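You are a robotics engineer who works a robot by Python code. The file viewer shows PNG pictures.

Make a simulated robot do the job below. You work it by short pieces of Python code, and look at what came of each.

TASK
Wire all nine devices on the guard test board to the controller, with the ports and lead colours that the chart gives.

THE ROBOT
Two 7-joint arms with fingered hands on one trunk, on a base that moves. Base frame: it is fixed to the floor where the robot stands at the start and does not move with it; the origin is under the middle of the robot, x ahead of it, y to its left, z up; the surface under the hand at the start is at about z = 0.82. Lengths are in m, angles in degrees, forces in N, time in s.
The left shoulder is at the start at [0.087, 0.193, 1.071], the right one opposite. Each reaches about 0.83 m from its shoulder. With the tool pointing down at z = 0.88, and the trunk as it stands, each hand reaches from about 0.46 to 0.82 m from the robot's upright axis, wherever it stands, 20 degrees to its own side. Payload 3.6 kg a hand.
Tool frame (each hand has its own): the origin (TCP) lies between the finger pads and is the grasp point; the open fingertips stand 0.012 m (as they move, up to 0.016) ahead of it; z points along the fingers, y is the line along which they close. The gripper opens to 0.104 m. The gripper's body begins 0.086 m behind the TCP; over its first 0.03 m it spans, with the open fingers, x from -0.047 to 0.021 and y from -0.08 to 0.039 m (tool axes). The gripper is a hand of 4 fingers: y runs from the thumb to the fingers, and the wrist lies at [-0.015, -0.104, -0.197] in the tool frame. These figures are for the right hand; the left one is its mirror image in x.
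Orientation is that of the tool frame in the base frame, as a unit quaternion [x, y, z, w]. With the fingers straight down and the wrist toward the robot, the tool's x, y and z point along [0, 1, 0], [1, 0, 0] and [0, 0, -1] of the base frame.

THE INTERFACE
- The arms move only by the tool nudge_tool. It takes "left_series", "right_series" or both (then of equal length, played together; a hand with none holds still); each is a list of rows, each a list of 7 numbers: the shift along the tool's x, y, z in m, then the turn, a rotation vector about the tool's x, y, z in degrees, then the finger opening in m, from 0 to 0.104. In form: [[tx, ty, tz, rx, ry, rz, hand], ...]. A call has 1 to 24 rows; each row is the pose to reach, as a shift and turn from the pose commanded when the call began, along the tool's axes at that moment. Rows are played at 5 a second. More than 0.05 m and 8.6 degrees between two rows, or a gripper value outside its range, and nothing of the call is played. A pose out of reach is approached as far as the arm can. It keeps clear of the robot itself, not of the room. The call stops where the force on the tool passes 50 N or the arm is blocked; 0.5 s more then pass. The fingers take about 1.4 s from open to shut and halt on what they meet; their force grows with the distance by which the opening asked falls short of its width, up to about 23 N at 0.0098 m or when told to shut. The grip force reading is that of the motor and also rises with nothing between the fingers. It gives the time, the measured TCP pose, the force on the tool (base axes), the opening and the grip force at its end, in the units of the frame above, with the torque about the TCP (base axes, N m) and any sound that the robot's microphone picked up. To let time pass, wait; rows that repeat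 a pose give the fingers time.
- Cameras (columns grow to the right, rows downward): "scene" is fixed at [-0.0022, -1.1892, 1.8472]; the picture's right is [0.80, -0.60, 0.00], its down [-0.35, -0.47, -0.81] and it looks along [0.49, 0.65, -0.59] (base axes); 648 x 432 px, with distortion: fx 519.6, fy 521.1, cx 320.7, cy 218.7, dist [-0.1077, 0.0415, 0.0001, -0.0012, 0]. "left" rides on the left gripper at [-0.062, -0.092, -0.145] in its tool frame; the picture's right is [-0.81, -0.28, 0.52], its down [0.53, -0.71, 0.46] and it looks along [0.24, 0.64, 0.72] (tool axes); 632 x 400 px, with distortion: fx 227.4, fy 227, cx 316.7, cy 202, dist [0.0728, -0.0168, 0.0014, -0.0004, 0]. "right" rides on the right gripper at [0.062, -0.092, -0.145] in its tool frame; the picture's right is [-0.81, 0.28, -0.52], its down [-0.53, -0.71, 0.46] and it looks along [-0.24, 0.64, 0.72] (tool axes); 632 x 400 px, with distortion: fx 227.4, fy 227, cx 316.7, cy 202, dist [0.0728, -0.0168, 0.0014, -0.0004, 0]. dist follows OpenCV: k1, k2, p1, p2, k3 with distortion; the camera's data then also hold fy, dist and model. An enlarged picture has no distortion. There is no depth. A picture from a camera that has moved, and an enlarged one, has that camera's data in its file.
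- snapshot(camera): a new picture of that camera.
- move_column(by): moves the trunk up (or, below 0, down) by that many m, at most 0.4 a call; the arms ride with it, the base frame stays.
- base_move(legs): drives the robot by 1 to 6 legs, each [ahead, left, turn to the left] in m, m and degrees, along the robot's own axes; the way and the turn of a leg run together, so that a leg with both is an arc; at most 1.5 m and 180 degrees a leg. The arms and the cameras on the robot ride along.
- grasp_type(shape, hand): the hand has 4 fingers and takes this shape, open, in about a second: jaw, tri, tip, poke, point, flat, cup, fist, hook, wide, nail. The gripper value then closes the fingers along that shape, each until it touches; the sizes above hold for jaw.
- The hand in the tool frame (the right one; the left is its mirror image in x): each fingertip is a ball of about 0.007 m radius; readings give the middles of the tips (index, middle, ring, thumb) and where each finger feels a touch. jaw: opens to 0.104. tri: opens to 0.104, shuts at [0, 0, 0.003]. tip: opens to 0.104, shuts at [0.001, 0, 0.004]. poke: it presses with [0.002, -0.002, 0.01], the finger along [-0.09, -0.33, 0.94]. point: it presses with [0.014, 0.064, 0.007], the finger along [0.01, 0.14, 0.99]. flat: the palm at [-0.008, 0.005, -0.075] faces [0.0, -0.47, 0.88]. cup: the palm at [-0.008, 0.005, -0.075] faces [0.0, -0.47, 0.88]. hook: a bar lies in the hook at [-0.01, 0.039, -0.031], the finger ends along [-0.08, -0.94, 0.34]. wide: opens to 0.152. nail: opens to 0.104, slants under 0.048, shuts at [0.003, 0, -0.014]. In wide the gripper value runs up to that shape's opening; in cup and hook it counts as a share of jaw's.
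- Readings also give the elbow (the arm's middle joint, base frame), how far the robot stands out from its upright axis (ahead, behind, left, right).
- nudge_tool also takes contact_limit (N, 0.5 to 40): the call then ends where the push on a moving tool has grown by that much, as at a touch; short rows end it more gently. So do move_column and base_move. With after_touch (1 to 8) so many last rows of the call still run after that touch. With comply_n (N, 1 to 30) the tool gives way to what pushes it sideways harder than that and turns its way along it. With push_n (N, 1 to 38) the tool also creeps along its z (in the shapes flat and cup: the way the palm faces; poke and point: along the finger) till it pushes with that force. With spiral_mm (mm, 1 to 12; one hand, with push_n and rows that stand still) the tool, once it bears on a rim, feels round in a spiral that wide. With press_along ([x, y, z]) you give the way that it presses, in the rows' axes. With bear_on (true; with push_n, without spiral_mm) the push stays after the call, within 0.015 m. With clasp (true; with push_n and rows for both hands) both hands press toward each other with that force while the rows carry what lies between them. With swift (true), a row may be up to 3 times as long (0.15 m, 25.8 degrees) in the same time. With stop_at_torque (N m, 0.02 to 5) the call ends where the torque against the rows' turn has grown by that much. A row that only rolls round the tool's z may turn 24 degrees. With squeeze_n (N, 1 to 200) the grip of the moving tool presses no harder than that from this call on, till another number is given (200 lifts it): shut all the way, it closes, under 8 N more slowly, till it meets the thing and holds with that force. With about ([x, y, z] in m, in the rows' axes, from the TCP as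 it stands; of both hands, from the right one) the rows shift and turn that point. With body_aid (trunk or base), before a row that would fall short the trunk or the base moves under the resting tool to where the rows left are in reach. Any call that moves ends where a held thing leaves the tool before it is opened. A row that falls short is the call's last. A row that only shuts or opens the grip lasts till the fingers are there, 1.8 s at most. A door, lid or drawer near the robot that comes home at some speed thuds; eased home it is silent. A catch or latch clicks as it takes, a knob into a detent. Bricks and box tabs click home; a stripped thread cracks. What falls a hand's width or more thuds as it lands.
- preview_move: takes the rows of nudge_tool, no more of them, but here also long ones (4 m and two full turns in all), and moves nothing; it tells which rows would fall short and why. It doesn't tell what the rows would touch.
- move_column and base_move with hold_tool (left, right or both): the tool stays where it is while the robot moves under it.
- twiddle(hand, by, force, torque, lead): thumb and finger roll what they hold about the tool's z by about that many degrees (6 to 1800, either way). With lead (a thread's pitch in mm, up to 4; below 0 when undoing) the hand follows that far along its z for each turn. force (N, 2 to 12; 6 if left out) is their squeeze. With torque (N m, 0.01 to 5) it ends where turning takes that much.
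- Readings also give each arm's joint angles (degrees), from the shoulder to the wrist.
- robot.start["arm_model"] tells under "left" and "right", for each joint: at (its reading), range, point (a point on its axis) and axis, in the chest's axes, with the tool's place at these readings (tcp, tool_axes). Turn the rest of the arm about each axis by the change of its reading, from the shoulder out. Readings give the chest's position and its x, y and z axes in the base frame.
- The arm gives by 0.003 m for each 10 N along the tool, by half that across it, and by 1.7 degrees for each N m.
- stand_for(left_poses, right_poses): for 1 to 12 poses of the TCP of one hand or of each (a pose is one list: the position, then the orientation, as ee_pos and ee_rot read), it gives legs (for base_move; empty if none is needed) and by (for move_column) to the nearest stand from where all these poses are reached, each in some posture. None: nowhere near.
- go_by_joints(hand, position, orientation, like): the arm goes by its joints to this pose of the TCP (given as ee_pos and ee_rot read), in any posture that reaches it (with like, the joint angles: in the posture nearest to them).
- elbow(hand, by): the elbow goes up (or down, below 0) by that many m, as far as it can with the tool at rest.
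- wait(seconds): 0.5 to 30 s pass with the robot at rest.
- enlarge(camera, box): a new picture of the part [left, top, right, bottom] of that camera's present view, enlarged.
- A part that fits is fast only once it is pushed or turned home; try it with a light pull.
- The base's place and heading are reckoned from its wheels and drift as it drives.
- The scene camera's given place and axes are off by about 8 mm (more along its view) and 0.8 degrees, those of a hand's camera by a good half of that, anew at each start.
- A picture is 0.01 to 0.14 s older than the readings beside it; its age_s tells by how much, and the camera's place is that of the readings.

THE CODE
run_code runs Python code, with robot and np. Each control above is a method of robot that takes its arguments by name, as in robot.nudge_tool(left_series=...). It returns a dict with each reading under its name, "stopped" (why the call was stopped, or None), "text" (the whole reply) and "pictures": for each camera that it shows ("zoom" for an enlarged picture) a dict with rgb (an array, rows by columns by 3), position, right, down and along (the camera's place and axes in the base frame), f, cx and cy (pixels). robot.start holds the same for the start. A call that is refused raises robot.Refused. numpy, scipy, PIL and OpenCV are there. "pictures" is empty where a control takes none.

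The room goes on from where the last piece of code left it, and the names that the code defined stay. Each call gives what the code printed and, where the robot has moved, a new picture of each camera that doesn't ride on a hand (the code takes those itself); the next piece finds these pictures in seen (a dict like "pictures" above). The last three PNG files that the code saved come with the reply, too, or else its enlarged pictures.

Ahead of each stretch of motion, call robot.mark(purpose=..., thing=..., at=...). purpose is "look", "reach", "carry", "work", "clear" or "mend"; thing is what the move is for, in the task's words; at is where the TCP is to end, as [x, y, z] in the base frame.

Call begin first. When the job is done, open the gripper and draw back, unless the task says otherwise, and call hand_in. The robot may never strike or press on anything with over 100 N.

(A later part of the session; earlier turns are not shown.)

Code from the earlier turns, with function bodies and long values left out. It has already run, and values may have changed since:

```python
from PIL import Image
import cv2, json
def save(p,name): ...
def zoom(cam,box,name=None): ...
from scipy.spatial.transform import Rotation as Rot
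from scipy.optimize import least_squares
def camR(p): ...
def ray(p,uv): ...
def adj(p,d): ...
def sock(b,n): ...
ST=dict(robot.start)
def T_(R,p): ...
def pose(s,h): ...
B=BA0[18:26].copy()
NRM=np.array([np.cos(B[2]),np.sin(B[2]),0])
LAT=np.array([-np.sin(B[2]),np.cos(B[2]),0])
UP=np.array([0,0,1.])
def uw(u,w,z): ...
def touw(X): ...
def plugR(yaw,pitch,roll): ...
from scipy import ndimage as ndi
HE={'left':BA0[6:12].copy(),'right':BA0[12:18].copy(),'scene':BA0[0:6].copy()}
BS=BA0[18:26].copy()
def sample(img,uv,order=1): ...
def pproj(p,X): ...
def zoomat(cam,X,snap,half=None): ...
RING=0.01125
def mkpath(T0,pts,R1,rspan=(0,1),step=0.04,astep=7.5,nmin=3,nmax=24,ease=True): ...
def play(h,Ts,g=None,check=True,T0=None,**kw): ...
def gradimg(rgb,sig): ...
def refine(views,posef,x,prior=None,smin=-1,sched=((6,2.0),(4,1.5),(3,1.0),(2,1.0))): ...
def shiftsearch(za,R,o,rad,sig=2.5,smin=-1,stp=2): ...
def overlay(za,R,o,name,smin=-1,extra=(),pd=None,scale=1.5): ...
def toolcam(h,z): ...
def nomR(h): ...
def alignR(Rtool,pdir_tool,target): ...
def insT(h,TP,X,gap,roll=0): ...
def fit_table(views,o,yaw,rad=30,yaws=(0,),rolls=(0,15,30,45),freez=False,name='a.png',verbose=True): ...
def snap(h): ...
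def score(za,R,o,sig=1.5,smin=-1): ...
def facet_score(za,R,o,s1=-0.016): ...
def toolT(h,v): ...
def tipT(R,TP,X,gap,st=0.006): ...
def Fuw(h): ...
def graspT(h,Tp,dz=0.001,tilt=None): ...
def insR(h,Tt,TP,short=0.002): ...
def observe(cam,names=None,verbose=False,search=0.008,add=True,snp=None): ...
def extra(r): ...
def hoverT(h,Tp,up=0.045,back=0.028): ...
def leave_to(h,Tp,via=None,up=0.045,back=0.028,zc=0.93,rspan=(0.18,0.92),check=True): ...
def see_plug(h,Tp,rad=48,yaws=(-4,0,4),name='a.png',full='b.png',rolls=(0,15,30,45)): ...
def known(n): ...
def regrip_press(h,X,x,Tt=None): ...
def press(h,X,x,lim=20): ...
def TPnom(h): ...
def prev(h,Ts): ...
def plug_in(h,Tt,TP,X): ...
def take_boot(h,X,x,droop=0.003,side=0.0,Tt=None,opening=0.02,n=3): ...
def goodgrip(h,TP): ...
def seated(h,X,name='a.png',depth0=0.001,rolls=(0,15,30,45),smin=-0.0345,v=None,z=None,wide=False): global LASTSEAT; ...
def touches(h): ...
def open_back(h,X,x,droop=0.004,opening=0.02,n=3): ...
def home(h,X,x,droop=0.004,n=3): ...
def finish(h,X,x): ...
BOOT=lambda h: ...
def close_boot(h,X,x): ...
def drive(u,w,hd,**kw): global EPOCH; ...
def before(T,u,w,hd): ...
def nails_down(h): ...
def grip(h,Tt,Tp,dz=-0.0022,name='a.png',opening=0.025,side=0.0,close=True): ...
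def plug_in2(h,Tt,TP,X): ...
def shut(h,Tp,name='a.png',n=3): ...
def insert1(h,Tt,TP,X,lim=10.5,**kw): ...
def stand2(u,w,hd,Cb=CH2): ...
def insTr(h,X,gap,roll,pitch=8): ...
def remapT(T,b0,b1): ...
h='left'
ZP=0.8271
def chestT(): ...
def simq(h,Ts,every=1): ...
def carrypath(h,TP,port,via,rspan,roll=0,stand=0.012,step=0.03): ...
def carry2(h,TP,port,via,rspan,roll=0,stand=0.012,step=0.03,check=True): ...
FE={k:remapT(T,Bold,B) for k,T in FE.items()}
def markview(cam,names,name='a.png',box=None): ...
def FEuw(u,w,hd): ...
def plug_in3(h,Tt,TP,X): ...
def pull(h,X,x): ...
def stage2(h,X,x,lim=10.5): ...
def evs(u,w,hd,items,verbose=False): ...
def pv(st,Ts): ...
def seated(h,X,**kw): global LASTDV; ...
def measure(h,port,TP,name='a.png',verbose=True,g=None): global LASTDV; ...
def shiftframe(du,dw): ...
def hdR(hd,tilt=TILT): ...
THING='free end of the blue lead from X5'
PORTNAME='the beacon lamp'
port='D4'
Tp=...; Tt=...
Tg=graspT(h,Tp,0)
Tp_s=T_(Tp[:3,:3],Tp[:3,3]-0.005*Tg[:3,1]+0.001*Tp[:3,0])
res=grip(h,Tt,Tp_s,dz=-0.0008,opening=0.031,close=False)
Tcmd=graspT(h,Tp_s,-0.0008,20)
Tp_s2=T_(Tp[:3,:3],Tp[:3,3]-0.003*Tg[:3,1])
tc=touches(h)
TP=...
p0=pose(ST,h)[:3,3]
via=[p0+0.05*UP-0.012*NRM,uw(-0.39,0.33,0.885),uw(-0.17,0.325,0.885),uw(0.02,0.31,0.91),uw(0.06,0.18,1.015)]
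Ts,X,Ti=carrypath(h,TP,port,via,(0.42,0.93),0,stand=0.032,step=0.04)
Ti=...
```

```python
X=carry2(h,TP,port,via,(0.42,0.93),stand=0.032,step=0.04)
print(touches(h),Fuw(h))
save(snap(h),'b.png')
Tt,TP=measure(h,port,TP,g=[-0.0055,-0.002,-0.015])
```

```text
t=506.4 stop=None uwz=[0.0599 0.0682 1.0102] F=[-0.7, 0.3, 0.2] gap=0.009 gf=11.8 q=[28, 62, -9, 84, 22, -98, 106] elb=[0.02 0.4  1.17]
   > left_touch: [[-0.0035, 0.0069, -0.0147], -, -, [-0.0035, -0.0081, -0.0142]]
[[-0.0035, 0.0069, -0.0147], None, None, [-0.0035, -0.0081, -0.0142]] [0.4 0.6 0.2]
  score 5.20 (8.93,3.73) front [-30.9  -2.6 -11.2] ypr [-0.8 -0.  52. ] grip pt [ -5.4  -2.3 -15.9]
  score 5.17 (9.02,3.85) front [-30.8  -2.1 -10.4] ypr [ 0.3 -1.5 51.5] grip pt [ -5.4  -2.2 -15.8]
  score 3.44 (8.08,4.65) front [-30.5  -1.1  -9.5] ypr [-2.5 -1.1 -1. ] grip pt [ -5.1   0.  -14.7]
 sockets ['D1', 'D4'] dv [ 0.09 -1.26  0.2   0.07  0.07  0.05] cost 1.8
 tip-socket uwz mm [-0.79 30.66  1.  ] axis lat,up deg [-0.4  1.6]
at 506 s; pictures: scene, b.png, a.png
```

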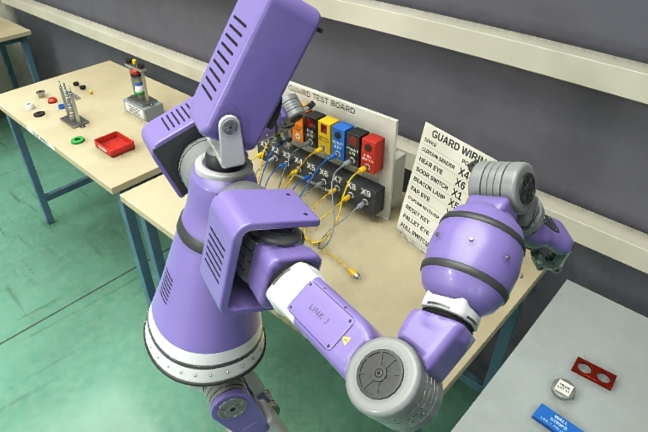

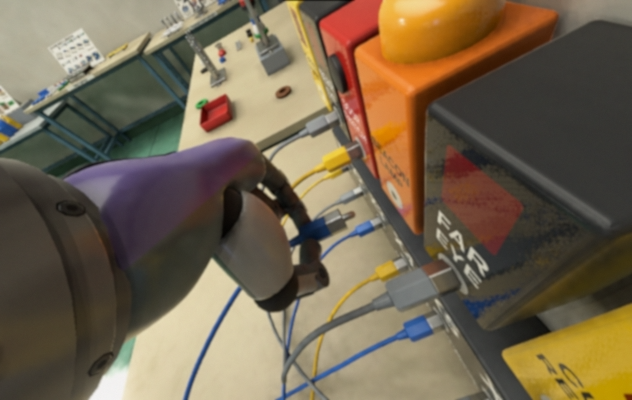

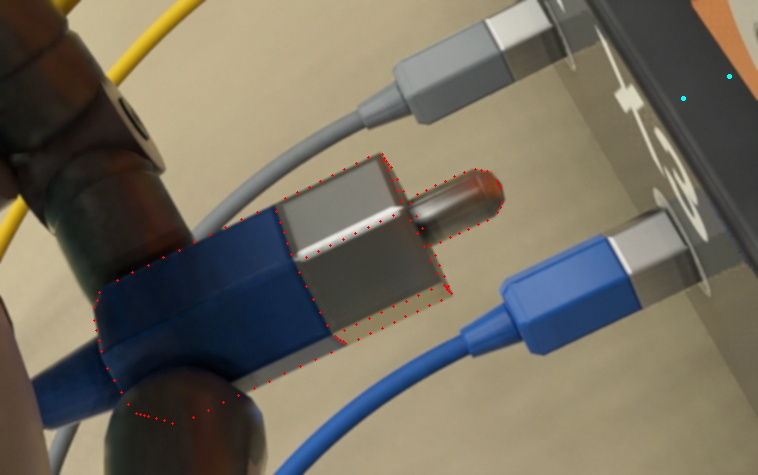

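```python
CAMW=-0.012
print(insR(h,Tt,TP)[1:])
r=insert1(h,Tt,TP,X,squeeze_n=21)
CAMW=0.0165
roll=np.degrees(Rot.from_matrix((Tt@TP)[:3,:3]).as_euler('ZYX')[2])
x=seated(h,X,depth0=0.0045,rolls=(roll,roll-8,roll+8),name='a.png');save(snap(h),'b.png')
```

```text
(np.float64(0.0), np.float64(-0.0077558598524008595))
t=509.4 stop=stopped in row 9 (left hand): the force on the tool changed by as much as was asked; the commanded pose now lies on the row's line, as far along as the tool got uwz=[0.0625 0.0357 1.0098] F=[-6.7, -0.2, -0.6] gap=0.0076 gf=20.7 q=[40, 57, -15, 72, 18, -96, 100] elb=[-0.01  0.37  1.17]
   > left_touch: [[-0.0031, 0.0059, -0.0136], -, -, [-0.0009, -0.0082, -0.015]]
   > stopped in row 9 (left hand): the force on the tool changed by as much as was asked; the commanded pose now lies on the row's line, as far along as the tool got
  lean 0.0 F [ 0.9  6.6 -0.6]
 seat: score -2.0 gap 3.67 mm, offs [-0.2 -0.1], yaw/pitch/roll [-2.2  5.5 68. ] []
at 509 s; pictures: scene, a.png, b.png
```

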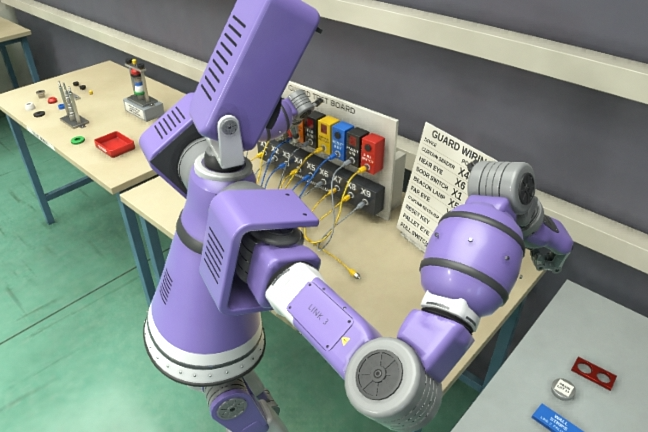

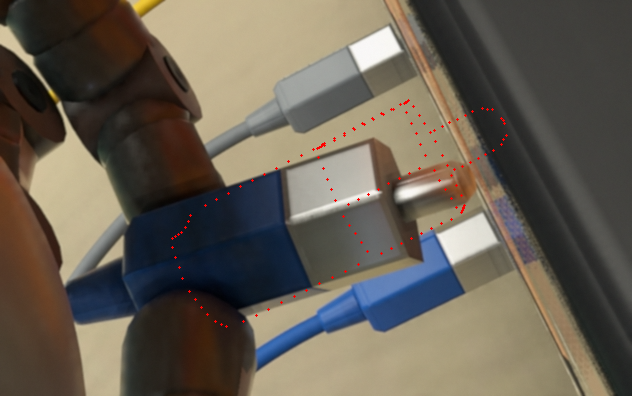

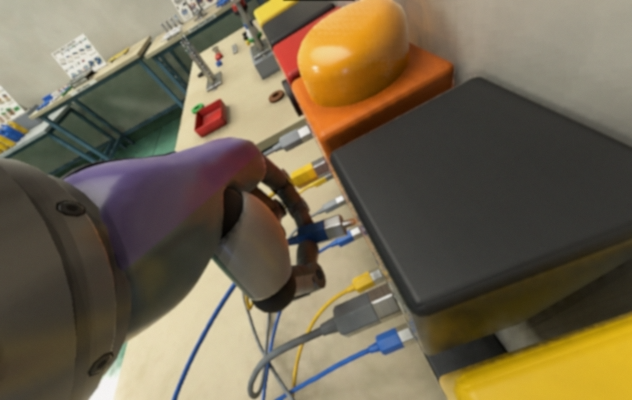

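```python
s=snap(h);z=zoomat(h,X-0.02*NRM,s);za=toolcam(h,z);Rn=nomR(h)
TPold=TP.copy();Ttold=Tt.copy()
def fitwide(z,pts=(0,10,20,30),yws=(-10,0,10),rolls=(45,55),name='a.png'):
    za=toolcam(h,z);Rn=nomR(h);out=[];C=np.array(za['position'])
    pf=lambda x:(Rn@plugR(x[3],x[4],x[5]),x[:3],None)
    pr=lambda x:np.array([((x[:3]-0.0287*pf(x)[0][:,0])[1]+0.0018)/0.002])
    for pt in pts:
      for yw in yws:
        for rl in rolls:
            a=np.radians([yw,pt,rl]);R=Rn@plugR(*a);o=np.array([-0.0026,-0.002,-0.0155])+0.0287*R[:,0]
            sc,D=shiftsearch(za,R,o,30,smin=-0.0345,stp=3,sig=2.5);oo,vv=ray(za,pproj(za,o)+D)
            x=refine([za],pf,np.r_[oo+vv*np.linalg.norm(o-C),a],pr,-0.0345,sched=((9,2.5),(6,2.0),(4,1.5),(2,1.0)))
            out.append((score(za,*pf(x)[:2],1.0,-0.0345)-facet_score(za,*pf(x)[:2]),x))
    out.sort(key=lambda t:-t[0])
    for sc,x in out[:4]: print(round(sc,2),'front',np.round(x[:3]*1000,1),'ypr',np.round(np.degrees(x[3:]),1),'pinch',np.round((x[:3]-0.0287*pf(x)[0][:,0])*1000,1))
    x=out[0][1];overlay(za,*pf(x)[:2],name,-0.0345,scale=1.3);return T_(*pf(x)[:2])
TPn=fitwide(z)
Tn=LASTSEAT[1];Tw=Tn@TPn;tip=Tw[:3,3]+0.009*Tw[:3,0]
print('tip-socket',np.round((touw(tip)-touw(X))*1000,1),'axis',np.round(np.degrees([Tw[:3,0]@LAT,np.arcsin(Tw[2,0])]),1))
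Tw=Tn@TPold;tip=Tw[:3,3]+0.009*Tw[:3,0];print('if it had not slipped',np.round((touw(tip)-touw(X))*1000,1),np.round(np.degrees([Tw[:3,0]@LAT,np.arcsin(Tw[2,0])]),1))
print(ST['left_wrist_torque'],ST['left_fingertips'])
```

```text
2.82 front [-29.2  -7.7 -11.9] ypr [-11.1   2.   52.7] pinch [ -1.4  -2.1 -16. ]
2.82 front [-29.2  -7.6 -11.8] ypr [-11.2   2.1  52.5] pinch [ -1.4  -2.1 -15.9]
0.4 front [-29.3  -7.9 -11.8] ypr [-11.1   6.   54.9] pinch [ -1.2  -2.4 -13.9]
-0.84 front [-30.8 -11.3 -16.3] ypr [-9.3  9.4 47.5] pinch [ -2.5  -6.7 -16.8]
tip-socket [-6.4  1.1  1.5] axis [-10.5   2.3]
if it had not slipped [ 0.3 -0.8  0.8] [-0.2  0.3]
[-0.03, -0.1, -0.02] [[-0.0038, 0.0106, -0.014], [0.0086, -0.0023, -0.0592], [0.0259, -0.004, -0.0666], [-0.0008, -0.0122, -0.0166]]
at 509 s; pictures: a.png
```

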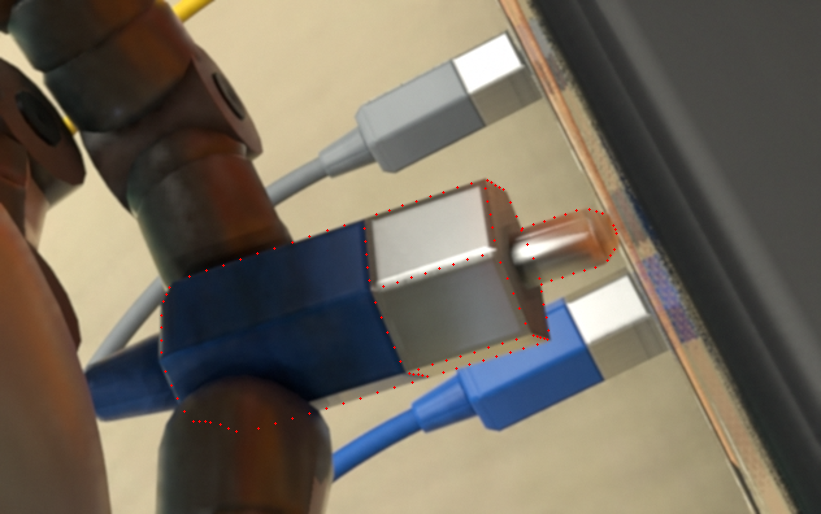

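```python
T0=pose(ST,h)
robot.mark(purpose='mend',thing='line '+THING+' up again with '+PORTNAME,at=[float(v) for v in T0[:3,3]-0.025*NRM])
r=play(h,[T_(T0[:3,:3],T0[:3,3]-NRM*k) for k in (0.008,0.021,0.028)],0.0)
print(touches(h),Fuw(h),ST['left_fingertips'])
s=snap(h);save(s,'b.png');Tw=pose(ST,h)@TPn;z=zoomat(h,Tw[:3,3]+0.002*Tw[:3,0],s)
TPn=fitwide(z,pts=(0,8),yws=(-10,-4,2))
v=observe(h,snp=s,verbose=True,add=False);LASTDV=v['dv'].copy();Tt=toolT(h,v);print(np.round(v['dv']*1000,2))
Tw=Tt@TPn;tip=Tw[:3,3]+0.009*Tw[:3,0]
print('tip-socket',np.round((touw(tip)-touw(X))*1000,1),'axis',np.round(np.degrees([Tw[:3,0]@LAT,np.arcsin(Tw[2,0])]),1),'cam',touw((Tt@np.r_[-0.062,-0.092,-0.145,1])[:3]))
save(zoomat(h,X,s),'c.png')
```

```text
t=510.4 stop=None uwz=[0.0606 0.0634 1.0117] F=[-0.3, -0.1, -0.8] gap=0.0075 gf=20.1 q=[31, 60, -10, 81, 21, -99, 104] elb=[0.01 0.4  1.17]
   > left_touch: [[-0.0054, 0.0063, -0.0142], -, -, [-0.0051, -0.0089, -0.0161]]
[[-0.0054, 0.0063, -0.0142], None, None, [-0.0051, -0.0089, -0.0161]] [-0.   0.3 -0.8] [[-0.0038, 0.0106, -0.014], [0.0086, -0.0023, -0.0592], [0.0259, -0.004, -0.0666], [-0.0051, -0.013, -0.0152]]
4.69 front [-32.5  -2.  -12.1] ypr [ 1.7  1.9 53.1] pinch [ -4.1  -2.8 -16.3]
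4.69 front [-32.4  -2.  -12. ] ypr [ 1.7  1.9 53. ] pinch [ -4.1  -2.9 -16.3]
4.68 front [-32.5  -2.  -12.1] ypr [ 1.9  1.7 53.2] pinch [ -4.1  -2.9 -16.5]
4.67 front [-32.5  -2.  -12.1] ypr [ 1.8  1.8 53. ] pinch [ -4.1  -2.9 -16.4]
left D4:108,11.3,[-0.1, -1.6]
[-0.21 -0.68  0.05  0.97 -0.43 -0.28]
tip-socket [ 0.2 23.7  2.4] axis [2.3 2.4] cam [-0.0309  0.0278  1.1643]
at 511 s; pictures: scene, b.png, a.png, c.png
```

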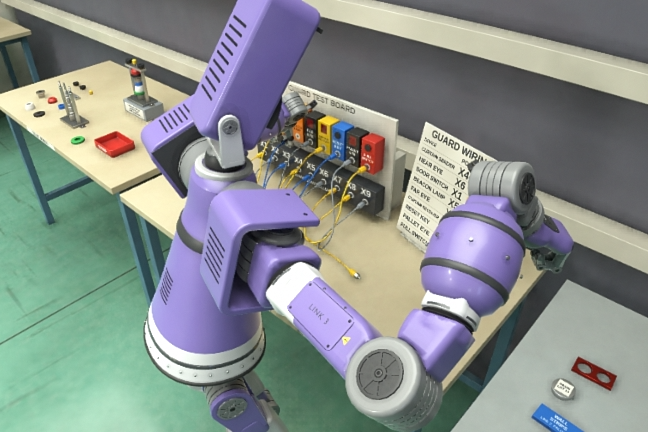

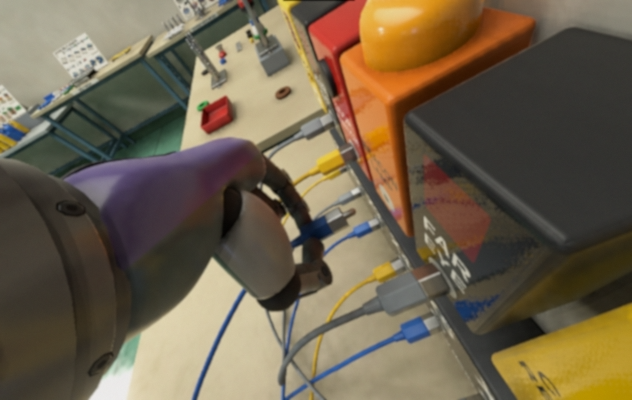

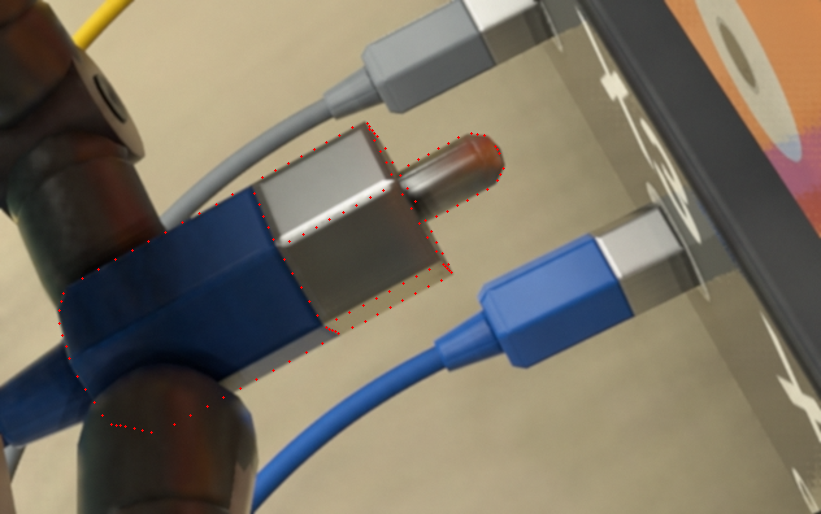

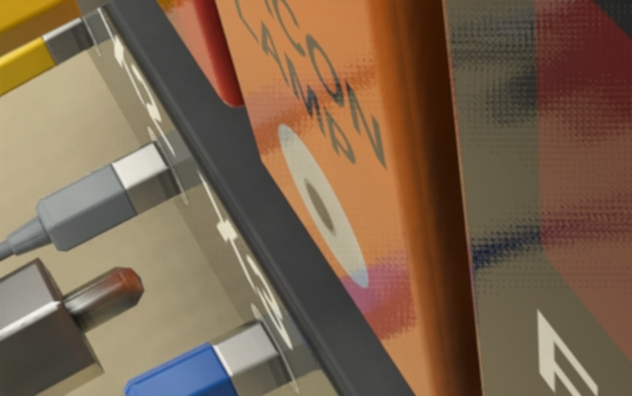

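```python
TP=TPn
d7=Rot.from_rotvec(-LAT*np.radians(6)).apply(NRM);print(d7@UP)
R=alignR(Tt[:3,:3],TP[:3,0],d7);Tg=tipT(R,TP,X+0.0005*UP,0.007,0.009)
print(touw((Tg@np.r_[-0.062,-0.092,-0.145,1])[:3]))
robot.mark(purpose='mend',thing='line '+THING+' up again with '+PORTNAME,at=[float(v) for v in Tg[:3,3]])
r=play(h,mkpath(Tt,[Tg[:3,3]],Tg[:3,:3],nmin=3),0.0,T0=Tt)
def look_in(name='a.png'):
    global LASTDV
    s=snap(h);Tw=pose(ST,h)@TP;z=zoomat(h,Tw[:3,3]+0.002*Tw[:3,0],s)
    TPn=fitwide(z,pts=(0,6),yws=(-6,0,4),name=name)
    v=observe(h,snp=s,verbose=True,add=False,search=0.005)
    if v['ob']: LASTDV=v['dv'].copy()
    v['dv']=LASTDV.copy();Tt=toolT(h,v);print(np.round(v['dv']*1000,2))
    Tw=Tt@TPn;tip=Tw[:3,3]+0.009*Tw[:3,0]
    print('tip-socket',np.round((touw(tip)-touw(X))*1000,1),'axis',np.round(np.degrees([Tw[:3,0]@LAT,np.arcsin(Tw[2,0])]),1),'cam',touw((Tt@np.r_[-0.062,-0.092,-0.145,1])[:3]),'corr',np.round((touw(Tt[:3,3])-touw(pose(ST,h)[:3,3]))*1000,1))
    return Tt,TPn
Tt,TP=look_in()
```

```text
0.10452846326765347
[-0.0313  0.0233  1.1614]
t=512.0 stop=None uwz=[0.0621 0.0447 1.0048] F=[0.0, -0.3, 0.1] gap=0.0075 gf=20.6 q=[32, 59, -10, 79, 19, -93, 104] elb=[0.   0.4  1.17]
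   > left_touch: [[-0.0054, 0.006, -0.0146], -, -, [-0.0052, -0.0085, -0.0155]]
4.3 front [-32.6  -2.3 -12.5] ypr [ 2.1  1.6 53.4] pinch [ -4.3  -3.4 -17. ]
4.3 front [-32.7  -2.3 -12.6] ypr [ 2.2  1.5 53.5] pinch [ -4.3  -3.4 -17.1]
4.29 front [-32.7  -2.4 -12.6] ypr [ 2.2  1.5 53.6] pinch [ -4.3  -3.4 -17.1]
2.98 front [-32.8  -2.7 -13. ] ypr [ 2.7  1.6 47. ] pinch [ -4.4  -4.1 -17.5]
left 
[-0.21 -0.68  0.05  0.97 -0.43 -0.28]
tip-socket [ 0.6  8.2 -1.5] axis [0.8 5.3] cam [-0.0307  0.0232  1.1589] corr [ 1.5  0.9 -0.6]
at 512 s; pictures: scene, a.png
```

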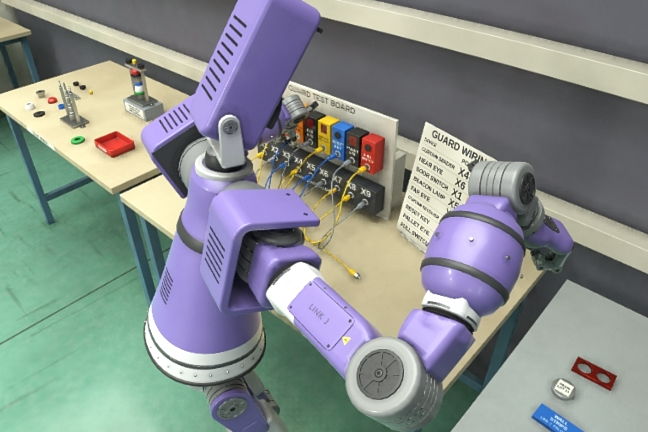

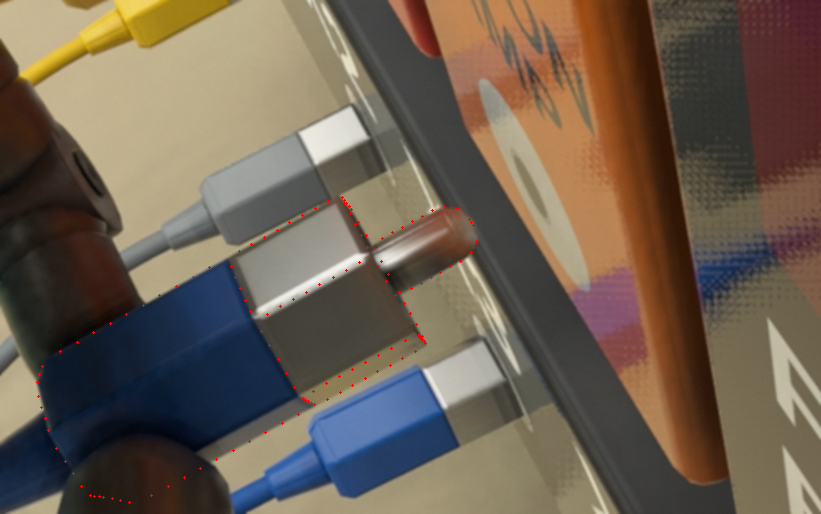

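```python
print(RING)
s=snap(h);z=zoomat(h,X-0.004*NRM,s)
def ringfit(z,X,dv0,name='a.png',sig=(0.003,0.003,0.003)):
    th=np.linspace(0,2*np.pi,90,endpoint=False);G=gradimg(z['rgb'],1.0)
    za=adj(z,HE[h]+dv0)
    def pts(d,r=RING): return X+LAT*d[0]-NRM*d[1]+UP*d[2]+r*(np.cos(th)[:,None]*LAT+np.sin(th)[:,None]*UP)
    def nrm(uv):
        t=np.roll(uv,-1,0)-np.roll(uv,1,0);t/=np.linalg.norm(t,axis=1)[:,None];return np.c_[t[:,1],-t[:,0]]
    uv=pproj(za,pts(np.zeros(3)));n=nrm(uv)
    g=np.asarray(z['rgb']).astype(np.float32);g=g.min(2)-0.5*(g.max(2)-g.min(2));g=ndi.gaussian_filter(g,0.8)
    c=uv.mean(0);n*=np.sign(((uv-c)*n).sum(1))[:,None]
    best=max(((np.nanmean(sample(g,uv+[a,b]-2*n)-sample(g,uv+[a,b]+2*n)),a,b) for a in range(-25,26) for b in range(-25,26)))
    sh=np.array(best[1:],float);d=np.zeros(3)
    for it,rng in enumerate((4,3,2)):
        uv=pproj(za,pts(d))+(sh if it==0 else 0);off=np.arange(-rng,rng+.01,0.2)
        pr=sample(g,uv[:,None]+n[:,None]*off[None,:,None]);gr=-np.gradient(pr,axis=1);j=gr.argmax(1);w=np.clip(gr.max(1)/np.median(gr.max(1)),0,1)
        mm=uv+n*off[j][:,None]
        f=least_squares(lambda d:np.r_[((pproj(za,pts(d))-mm)*n).sum(1)*w/0.5,d/np.array(sig)],d,loss='cauchy',x_scale=0.001);d=f.x
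    sd=np.sqrt(np.diag(np.linalg.inv(f.jac.T@f.jac)))
    im=cv2.resize(np.asarray(z['rgb']).astype('uint8'),None,fx=2,fy=2,interpolation=cv2.INTER_CUBIC)
    for p in list(pproj(za,pts(d))[::2])+list(pproj(za,pts(d,0.003))[::8]): cv2.circle(im,(int(round(p[0]*2+.5)),int(round(p[1]*2+.5))),1,(255,0,0),-1)
    Image.fromarray(im).save(name);print('socket offset uwz',np.round(d*1000,2),'+-',np.round(sd*1000,2));return d
d=ringfit(z,X,LASTDV)
d2=ringfit(z,X,LASTDV,name='b.png',sig=(0.003,0.003,0.0003))
```

```text
0.01125
socket offset uwz [ 2.85  0.92 -3.48] +- [0.29 0.07 0.39]
socket offset uwz [ 2.74  0.95 -3.29] +- [0.29 0.07 0.4 ]
at 512 s; pictures: a.png, b.png
```

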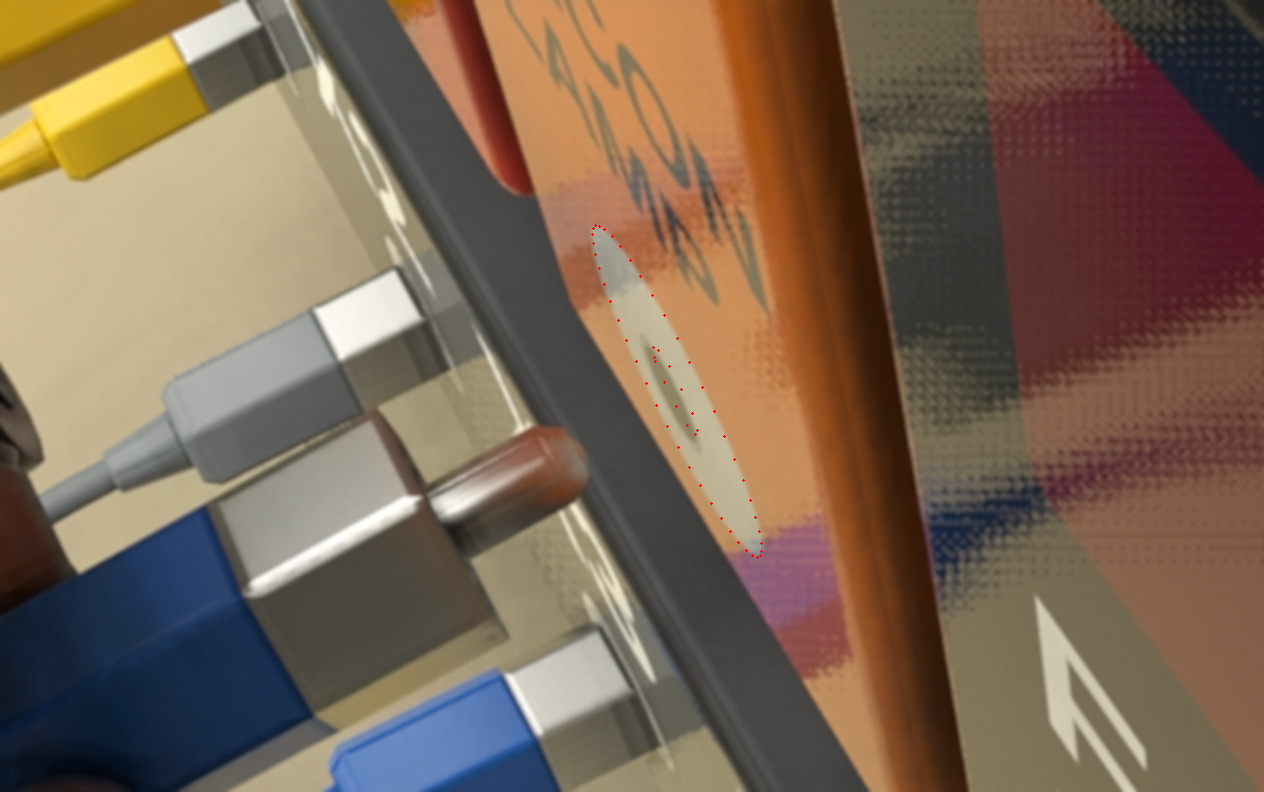

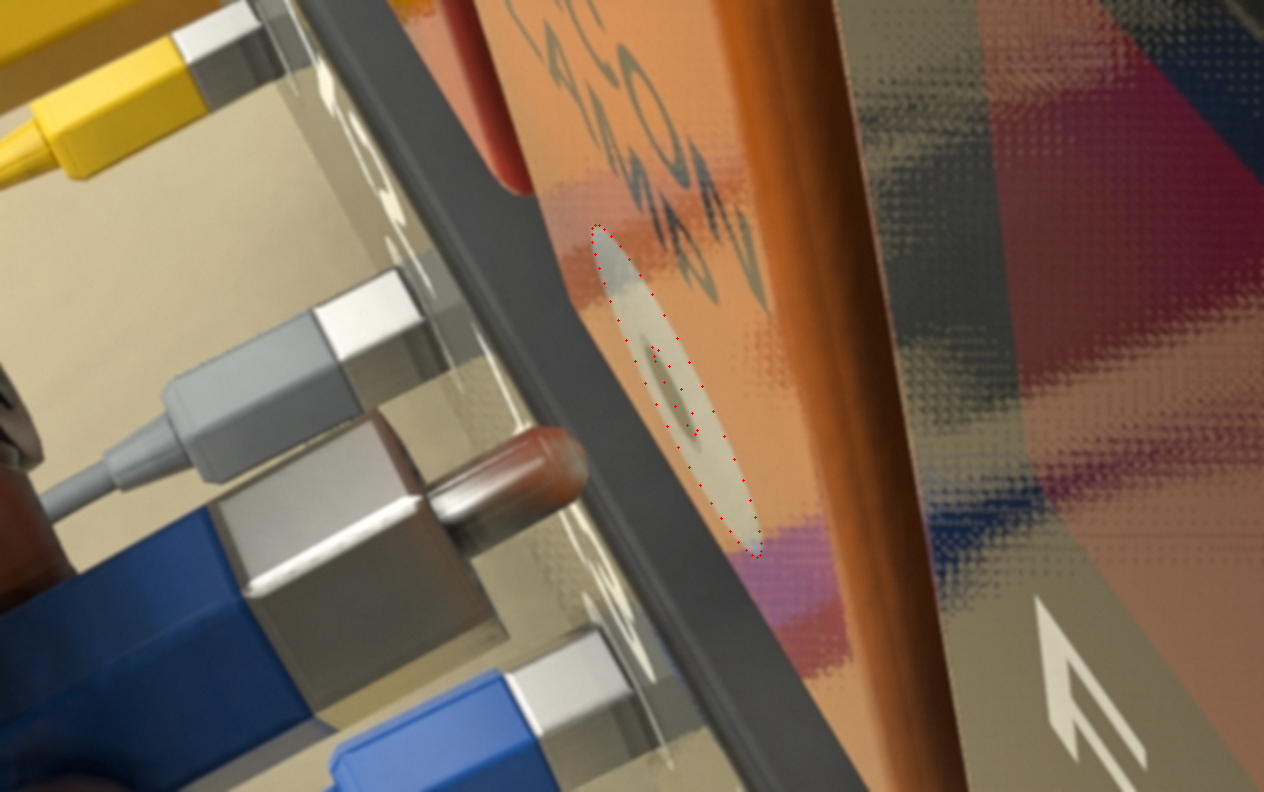

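```python
def freeplug(s,n,dv,name=None,smin=-0.0345):
    Xs=sock(B,n);z=zoomat(h,Xs-0.02*NRM,s,60 if n=='D5' else None)
    if z is None: return None
    za=adj(z,HE[h]+dv);pf=lambda x:(plugR(B[2]+x[3],x[4],x[5]),x[:3],None);out=[];C=np.array(za['position'])
    for rl in (0,15,30,45):
      for yw in (-3,3):
        a=np.radians([yw,2,rl]);o=Xs-0.0004*NRM;R=plugR(B[2]+a[0],a[1],a[2])
        sc,D=shiftsearch(za,R,o,21,smin=smin,stp=3,sig=2.5);oo,vv=ray(za,pproj(za,o)+D)
        x=refine([za],pf,np.r_[oo+vv*np.linalg.norm(o-C),a],lambda x:np.r_[(x[:3]-o)/0.01,x[3:5]/0.2],smin,sched=((8,2.5),(5,2.0),(3,1.5),(2,1.0),(2,1.0)))
        out.append((score(za,*pf(x)[:2],1.0,smin)-0.5*facet_score(za,*pf(x)[:2]),x))
    out.sort(key=lambda t:-t[0]);x=out[0][1]
    if name: overlay(za,*pf(x)[:2],name,smin,scale=1.0)
    d=(touw(x[:3])-touw(Xs))*1000;rr=touw(Xs)-touw(C);rr/=np.linalg.norm(rr);pp=np.array([-rr[2],0,rr[0]]);pp/=np.linalg.norm(pp)
    print(n,round(out[0][0],1),'off',np.round(d,1),'along',round(d@rr,2),'perp',round(d@pp,2),'pp',np.round(pp,2),'ypr',np.round(np.degrees(x[3:]),1))
    return d,rr,pp
res={n:freeplug(s,n,LASTDV,name={'D5':'a.png','D3':'b.png','D2':'c.png'}.get(n)) for n in ('D5','D3','D2','X1','X2','X3','X4','X5')}
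```

```text
D5 4.2 off [0.6 1.2 1.8] along -1.73 perp 1.07 pp [0.97 0.   0.25] ypr [ 0.7  3.2 29.6]
D3 4.6 off [ 1.5  2.1 -1.4] along 1.78 perp -0.13 pp [0.65 0.   0.76] ypr [-1.5  1.5 -2.1]
D2 5.4 off [-4.3  2.3  2.4] along -5.13 perp -0.21 pp [0.53 0.   0.85] ypr [-4.7  2.7 39.4]
X1 3.9 off [ 18.4   3.4 -18.4] along 25.74 perp -0.56 pp [0.69 0.   0.72] ypr [ 8.  -3.8 13. ]
X2 5.8 off [ 6.   3.  -7.3] along 9.21 perp 0.08 pp [0.77 0.   0.63] ypr [ 4.5 -4.2 10.8]
X3 4.7 off [ 1.9  2.  -3.3] along 3.64 perp -0.06 pp [0.86 0.   0.51] ypr [ 0.6 -1.5 63.1]
X4 3.9 off [ 2.5  1.7 -4.7] along 5.06 perp 0.73 pp [0.94 0.   0.34] ypr [2.4 2.2 9.6]
X5 4.6 off [ 1.7  1.2 -4.4] along 4.41 perp 1.09 pp [0.99 0.   0.13] ypr [1.2 0.5 7.7]
at 512 s; pictures: a.png, b.png, c.png
```

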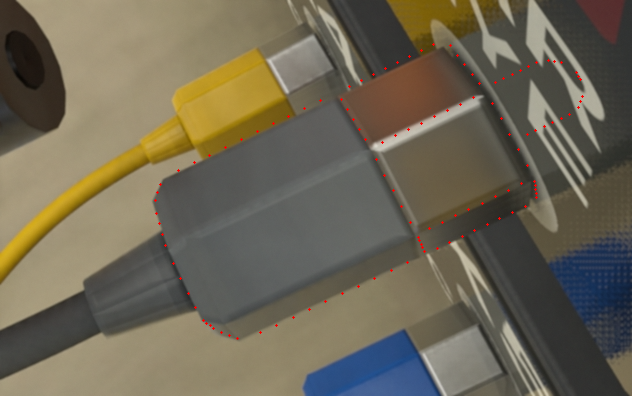

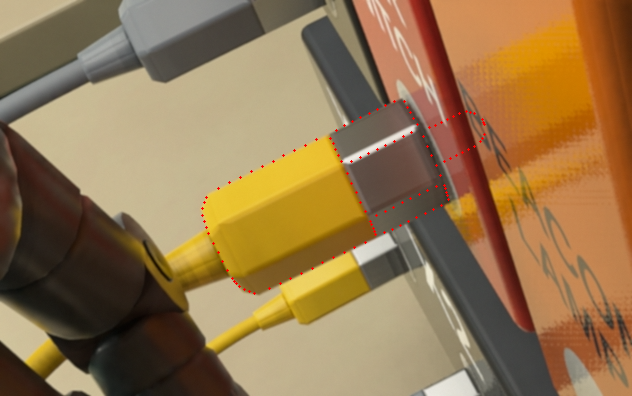

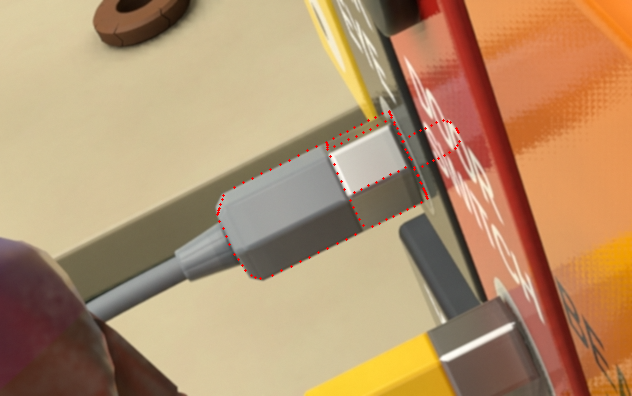

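```python
shift=-0.0014*LAT+0.0010*NRM+0.0014*UP
Rc=camR(adj(s,HE[h]));LASTDV=LASTDV+np.r_[Rc.T@shift,0,0,0]
Tt=T_(Tt[:3,:3],Tt[:3,3]+shift)
Cc=np.array(toolcam(h,dict(f=1,cx=0,cy=0))['position']);vv=(TP[:3,3]-Cc)/np.linalg.norm(TP[:3,3]-Cc)
TP=T_(TP[:3,:3],TP[:3,3]+0.00095*vv)
Tw=Tt@TP;print('tip-socket',np.round((touw(Tw[:3,3]+0.009*Tw[:3,0])-touw(X))*1000,1))
def Rp(pitch): return alignR(Tt[:3,:3],TP[:3,0],Rot.from_rotvec(-LAT*np.radians(pitch)).apply(NRM))
Ts=[tipT(Rp(4.5),TP,X,0.004,0.0085),tipT(Rp(4),TP,X,0.002,0.0085),tipT(Rp(4),TP,X,0.0,0.008),tipT(Rp(3.5),TP,X,-0.002,0.007),tipT(Rp(3),TP,X,-0.004,0.004),tipT(Rp(2.5),TP,X,-0.006,0.0),tipT(Rp(2),TP,X,-0.0075,-0.005)]
robot.mark(purpose='work',thing=THING+' into '+PORTNAME,at=[float(v) for v in Ts[-2][:3,3]])
r=play(h,Ts,0.0,T0=Tt,check=False,contact_limit=4.0);print(Fuw(h))
Tt2,TP2=look_in()
```

```text
tip-socket [-0.3  7.2 -0.9]
t=514.0 stop=stopped in row 7 (left hand): the force on the tool changed by as much as was asked; the commanded pose now lies on the row's line, as far along as the tool got uwz=[0.0641 0.0355 1.0084] F=[-0.5, 0.7, 0.0] gap=0.0071 gf=20.8 q=[37, 58, -13, 74, 18, -94, 99] elb=[-0.    0.38  1.17]
   > left_touch: [[-0.004, 0.0052, -0.0139], -, -, [-0.0035, -0.0088, -0.0152]]
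   > stopped in row 7 (left hand): the force on the tool changed by as much as was asked; the commanded pose now lies on the row's line, as far along as the tool got
[0.8 0.4 0. ]
3.63 front [-31.2  -1.9 -10.8] ypr [-0.2  2.2 53.5] pinch [ -2.8  -1.8 -15. ]
3.6 front [-31.2  -1.9 -10.8] ypr [ 0.   2.  53.6] pinch [ -2.9  -1.9 -15.1]
3.6 front [-31.2  -1.9 -10.8] ypr [-0.   2.  53.5] pinch [ -2.9  -1.9 -15.1]
3.59 front [-31.3  -1.9 -10.9] ypr [ 0.   2.  53.5] pinch [ -2.9  -1.9 -15.1]
left 
[ 0.67 -0.95 -1.97  0.97 -0.43 -0.28]
tip-socket [ 1.1 -3.6  0.3] axis [-2.4  3.6] cam [-0.0305  0.0064  1.1628] corr [ 0.5 -1.9  0.9]
at 514 s; pictures: scene, a.png
```

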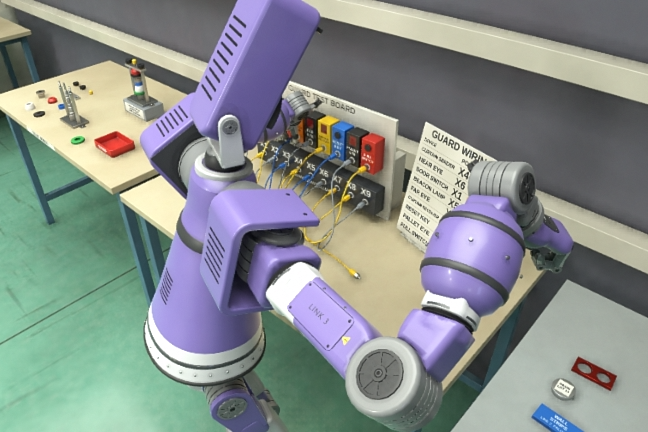

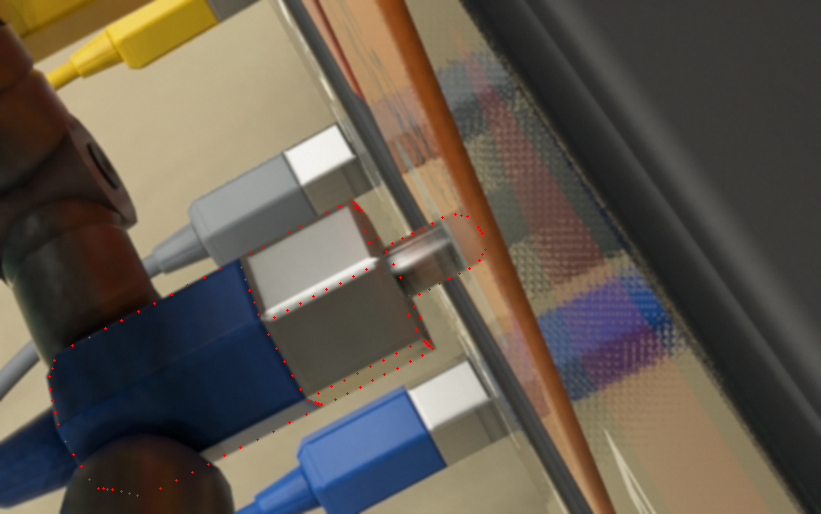

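```python
x=np.array([0.0058,np.radians(-2),np.radians(3),np.radians(53),0,0])
x=stage2(h,X,x)
```

```text
t=515.7 stop=stopped in row 6 (left hand): the force on the tool changed by as much as was asked; the commanded pose now lies on the row's line, as far along as the tool got uwz=[0.0619 0.0322 1.0094] F=[-2.0, 2.3, -0.1] gap=0.0071 gf=21.1 q=[38, 57, -14, 73, 18, -94, 99] elb=[-0.01  0.37  1.17]
   > left_touch: [[-0.0037, 0.0058, -0.0148], -, -, [-0.0023, -0.0077, -0.0153]]
   > stopped in row 6 (left hand): the force on the tool changed by as much as was asked; the commanded pose now lies on the row's line, as far along as the tool got
  F [ 2.6  1.6 -0.1]
 seat: score 2.1 gap 2.05 mm, offs [-0.2 -0.3], yaw/pitch/roll [ 0.1  1.4 54.5] []
at 516 s; pictures: scene, c.png
```

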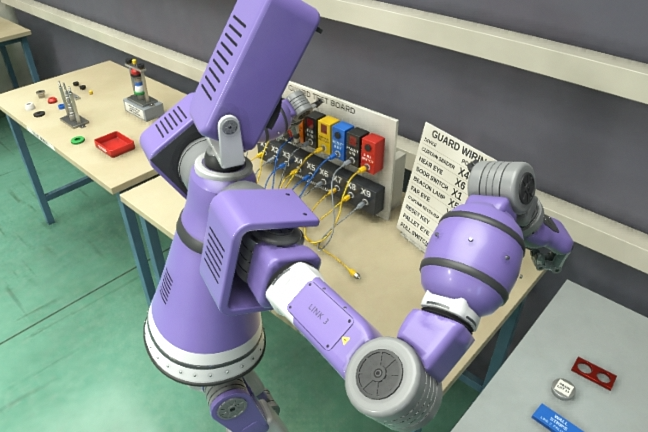

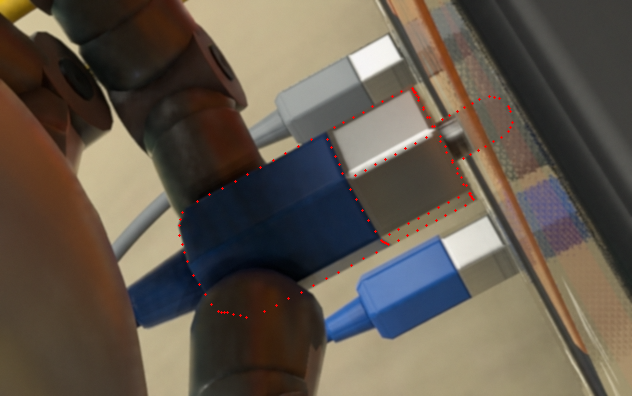

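```python
TILT=27
x[0]=0.003
x,ok=home(h,X,x);print(ok)
```

```text
t=518.1 stop=None uwz=[0.0619 0.045  1.0083] F=[0.2, 0.2, -0.2] gap=0.0209 gf=0.1 q=[20, 60, -3, 87, 18, -87, 114] elb=[0.02 0.42 1.16]
 seat: score 0.9 gap 2.60 mm, offs [-0.1 -0. ], yaw/pitch/roll [ 1.   3.2 53.5] ['D4']
  boot from tips uwz [-0.7 -1.9 -0.5]
t=520.0 stop=None uwz=[0.061  0.0435 1.0074] F=[-4.8, 0.6, -0.3] gap=0.0019 gf=12.3 q=[21, 60, -3, 87, 17, -88, 114] elb=[0.02 0.42 1.16]
   > left_touch: [[-0.009, 0.0019, -0.0132], -, -, [-0.0046, -0.0049, -0.015]]
  F [ 1.4  4.6 -0.3]
 seat: score 0.7 gap 2.33 mm, offs [ 0.  -0.2], yaw/pitch/roll [ 1.2  2.9 54.5] ['D1', 'D4']
  boot off axis -1.0 -2.4 boot in tool [ -6.1  -3.4 -15.6]
t=521.8 stop=stopped in row 7 (left hand): the force on the tool changed by as much as was asked; the commanded pose now lies on the row's line, as far along as the tool got uwz=[0.0638 0.0398 1.0084] F=[-8.6, -0.8, 0.2] gap=0.0022 gf=12.7 q=[23, 59, -4, 85, 17, -88, 113] elb=[0.01 0.41 1.16]
   > left_touch: [[-0.0101, 0.0015, -0.0124], -, -, [-0.0044, -0.0059, -0.0157]]
   > heard: snap
   > stopped in row 7 (left hand): the force on the tool changed by as much as was asked; the commanded pose now lies on the row's line, as far along as the tool got
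  F [0.7 8.6 0.2] moved 3.7
 seat: score 0.3 gap 0.40 mm, offs [1.  0.4], yaw/pitch/roll [-1.7  2.2 60.7] []
t=522.9 stop=None uwz=[0.0635 0.0436 1.0074] F=[8.8, 2.1, 0.3] gap=0.0 gf=23.0 q=[21, 60, -3, 87, 17, -88, 114] elb=[0.02 0.42 1.16]
   > left_touch: [[-0.006, -0.0005, -0.0126], -, -, [-0.0064, -0.004, -0.0124]]
  pull [ 0.6 -9.   0.3]
 seat: score 0.7 gap -0.12 mm, offs [0.2 0.2], yaw/pitch/roll [-0.3  4.9 61.1] ['D4']
True
at 523 s; pictures: scene, b.png, a.png, c.png
```

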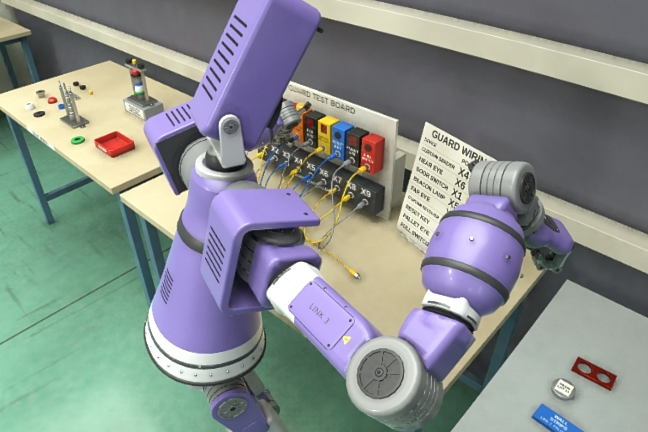

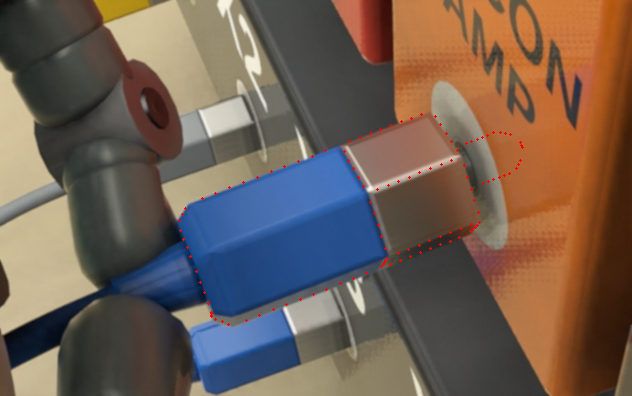

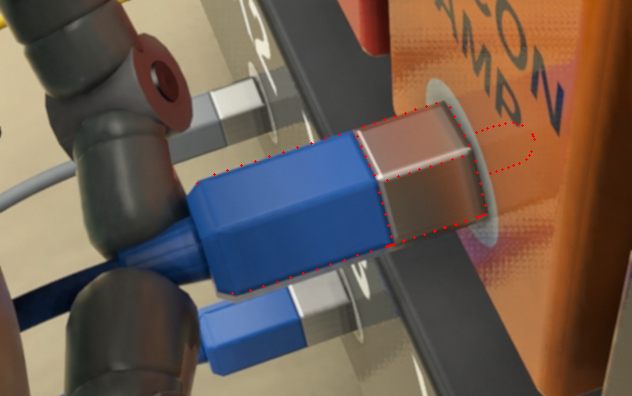

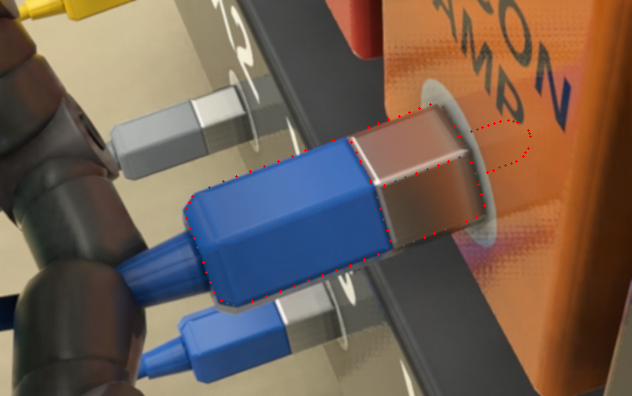

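```python
THING='free end of the yellow lead from X4';PORTNAME='the curtain sender';port='D1'
z=zoom('scene',[290,225,398,297]);za=adj(z,HE['scene'])
T=remapT(FE['y4_s'],B,BS);o=T[:3,3].copy();o[2]=0.8275
T2,sc=fit_table([za],o,np.arctan2(T[1,0],T[0,0]),rad=70,yaws=(-12,-8,-4,0,4,8),rolls=(30,),name='c.png',verbose=False)
T2=remapT(T2,BS,B);print(sc,touw(T2[:3,3]),np.degrees(np.arctan2(T2[:3,0]@LAT,T2[:3,0]@NRM)))
if sc>7:
    T2[:3,3]+=0.003*NRM;T2[2,3]=ZP;Tp=FE['y4']=T2;p0=pose(ST,h)[:3,3]
    r=leave_to(h,Tp,via=[p0+0.05*UP-0.012*NRM,uw(-0.05,0.17,1.075),uw(-0.24,0.225,1.02),uw(-0.345,0.23,0.93)],rspan=(0.12,0.9))
    Tt,Tp,sc=see_plug(h,Tp)
```

```text
9.049194545783044 [-0.4022  0.2282  0.8275] -100.1742383327882
t=529.4 stop=None uwz=[-0.3529  0.2221  0.8602] F=[-0.2, -0.3, 0.5] gap=0.0254 gf=0.1 q=[4, 46, -27, 113, 24, -42, 59] elb=[-0.02  0.49  1.08]
  plug score 9.52 uwz [-0.4025  0.2256  0.8271] ypr [-90.1  -0.   26. ] moved [-0.3 -0.3 -0. ]
  sockets [] [0. 0. 0. 0. 0. 0.]
at 529 s; pictures: scene, c.png, b.png, a.png
```

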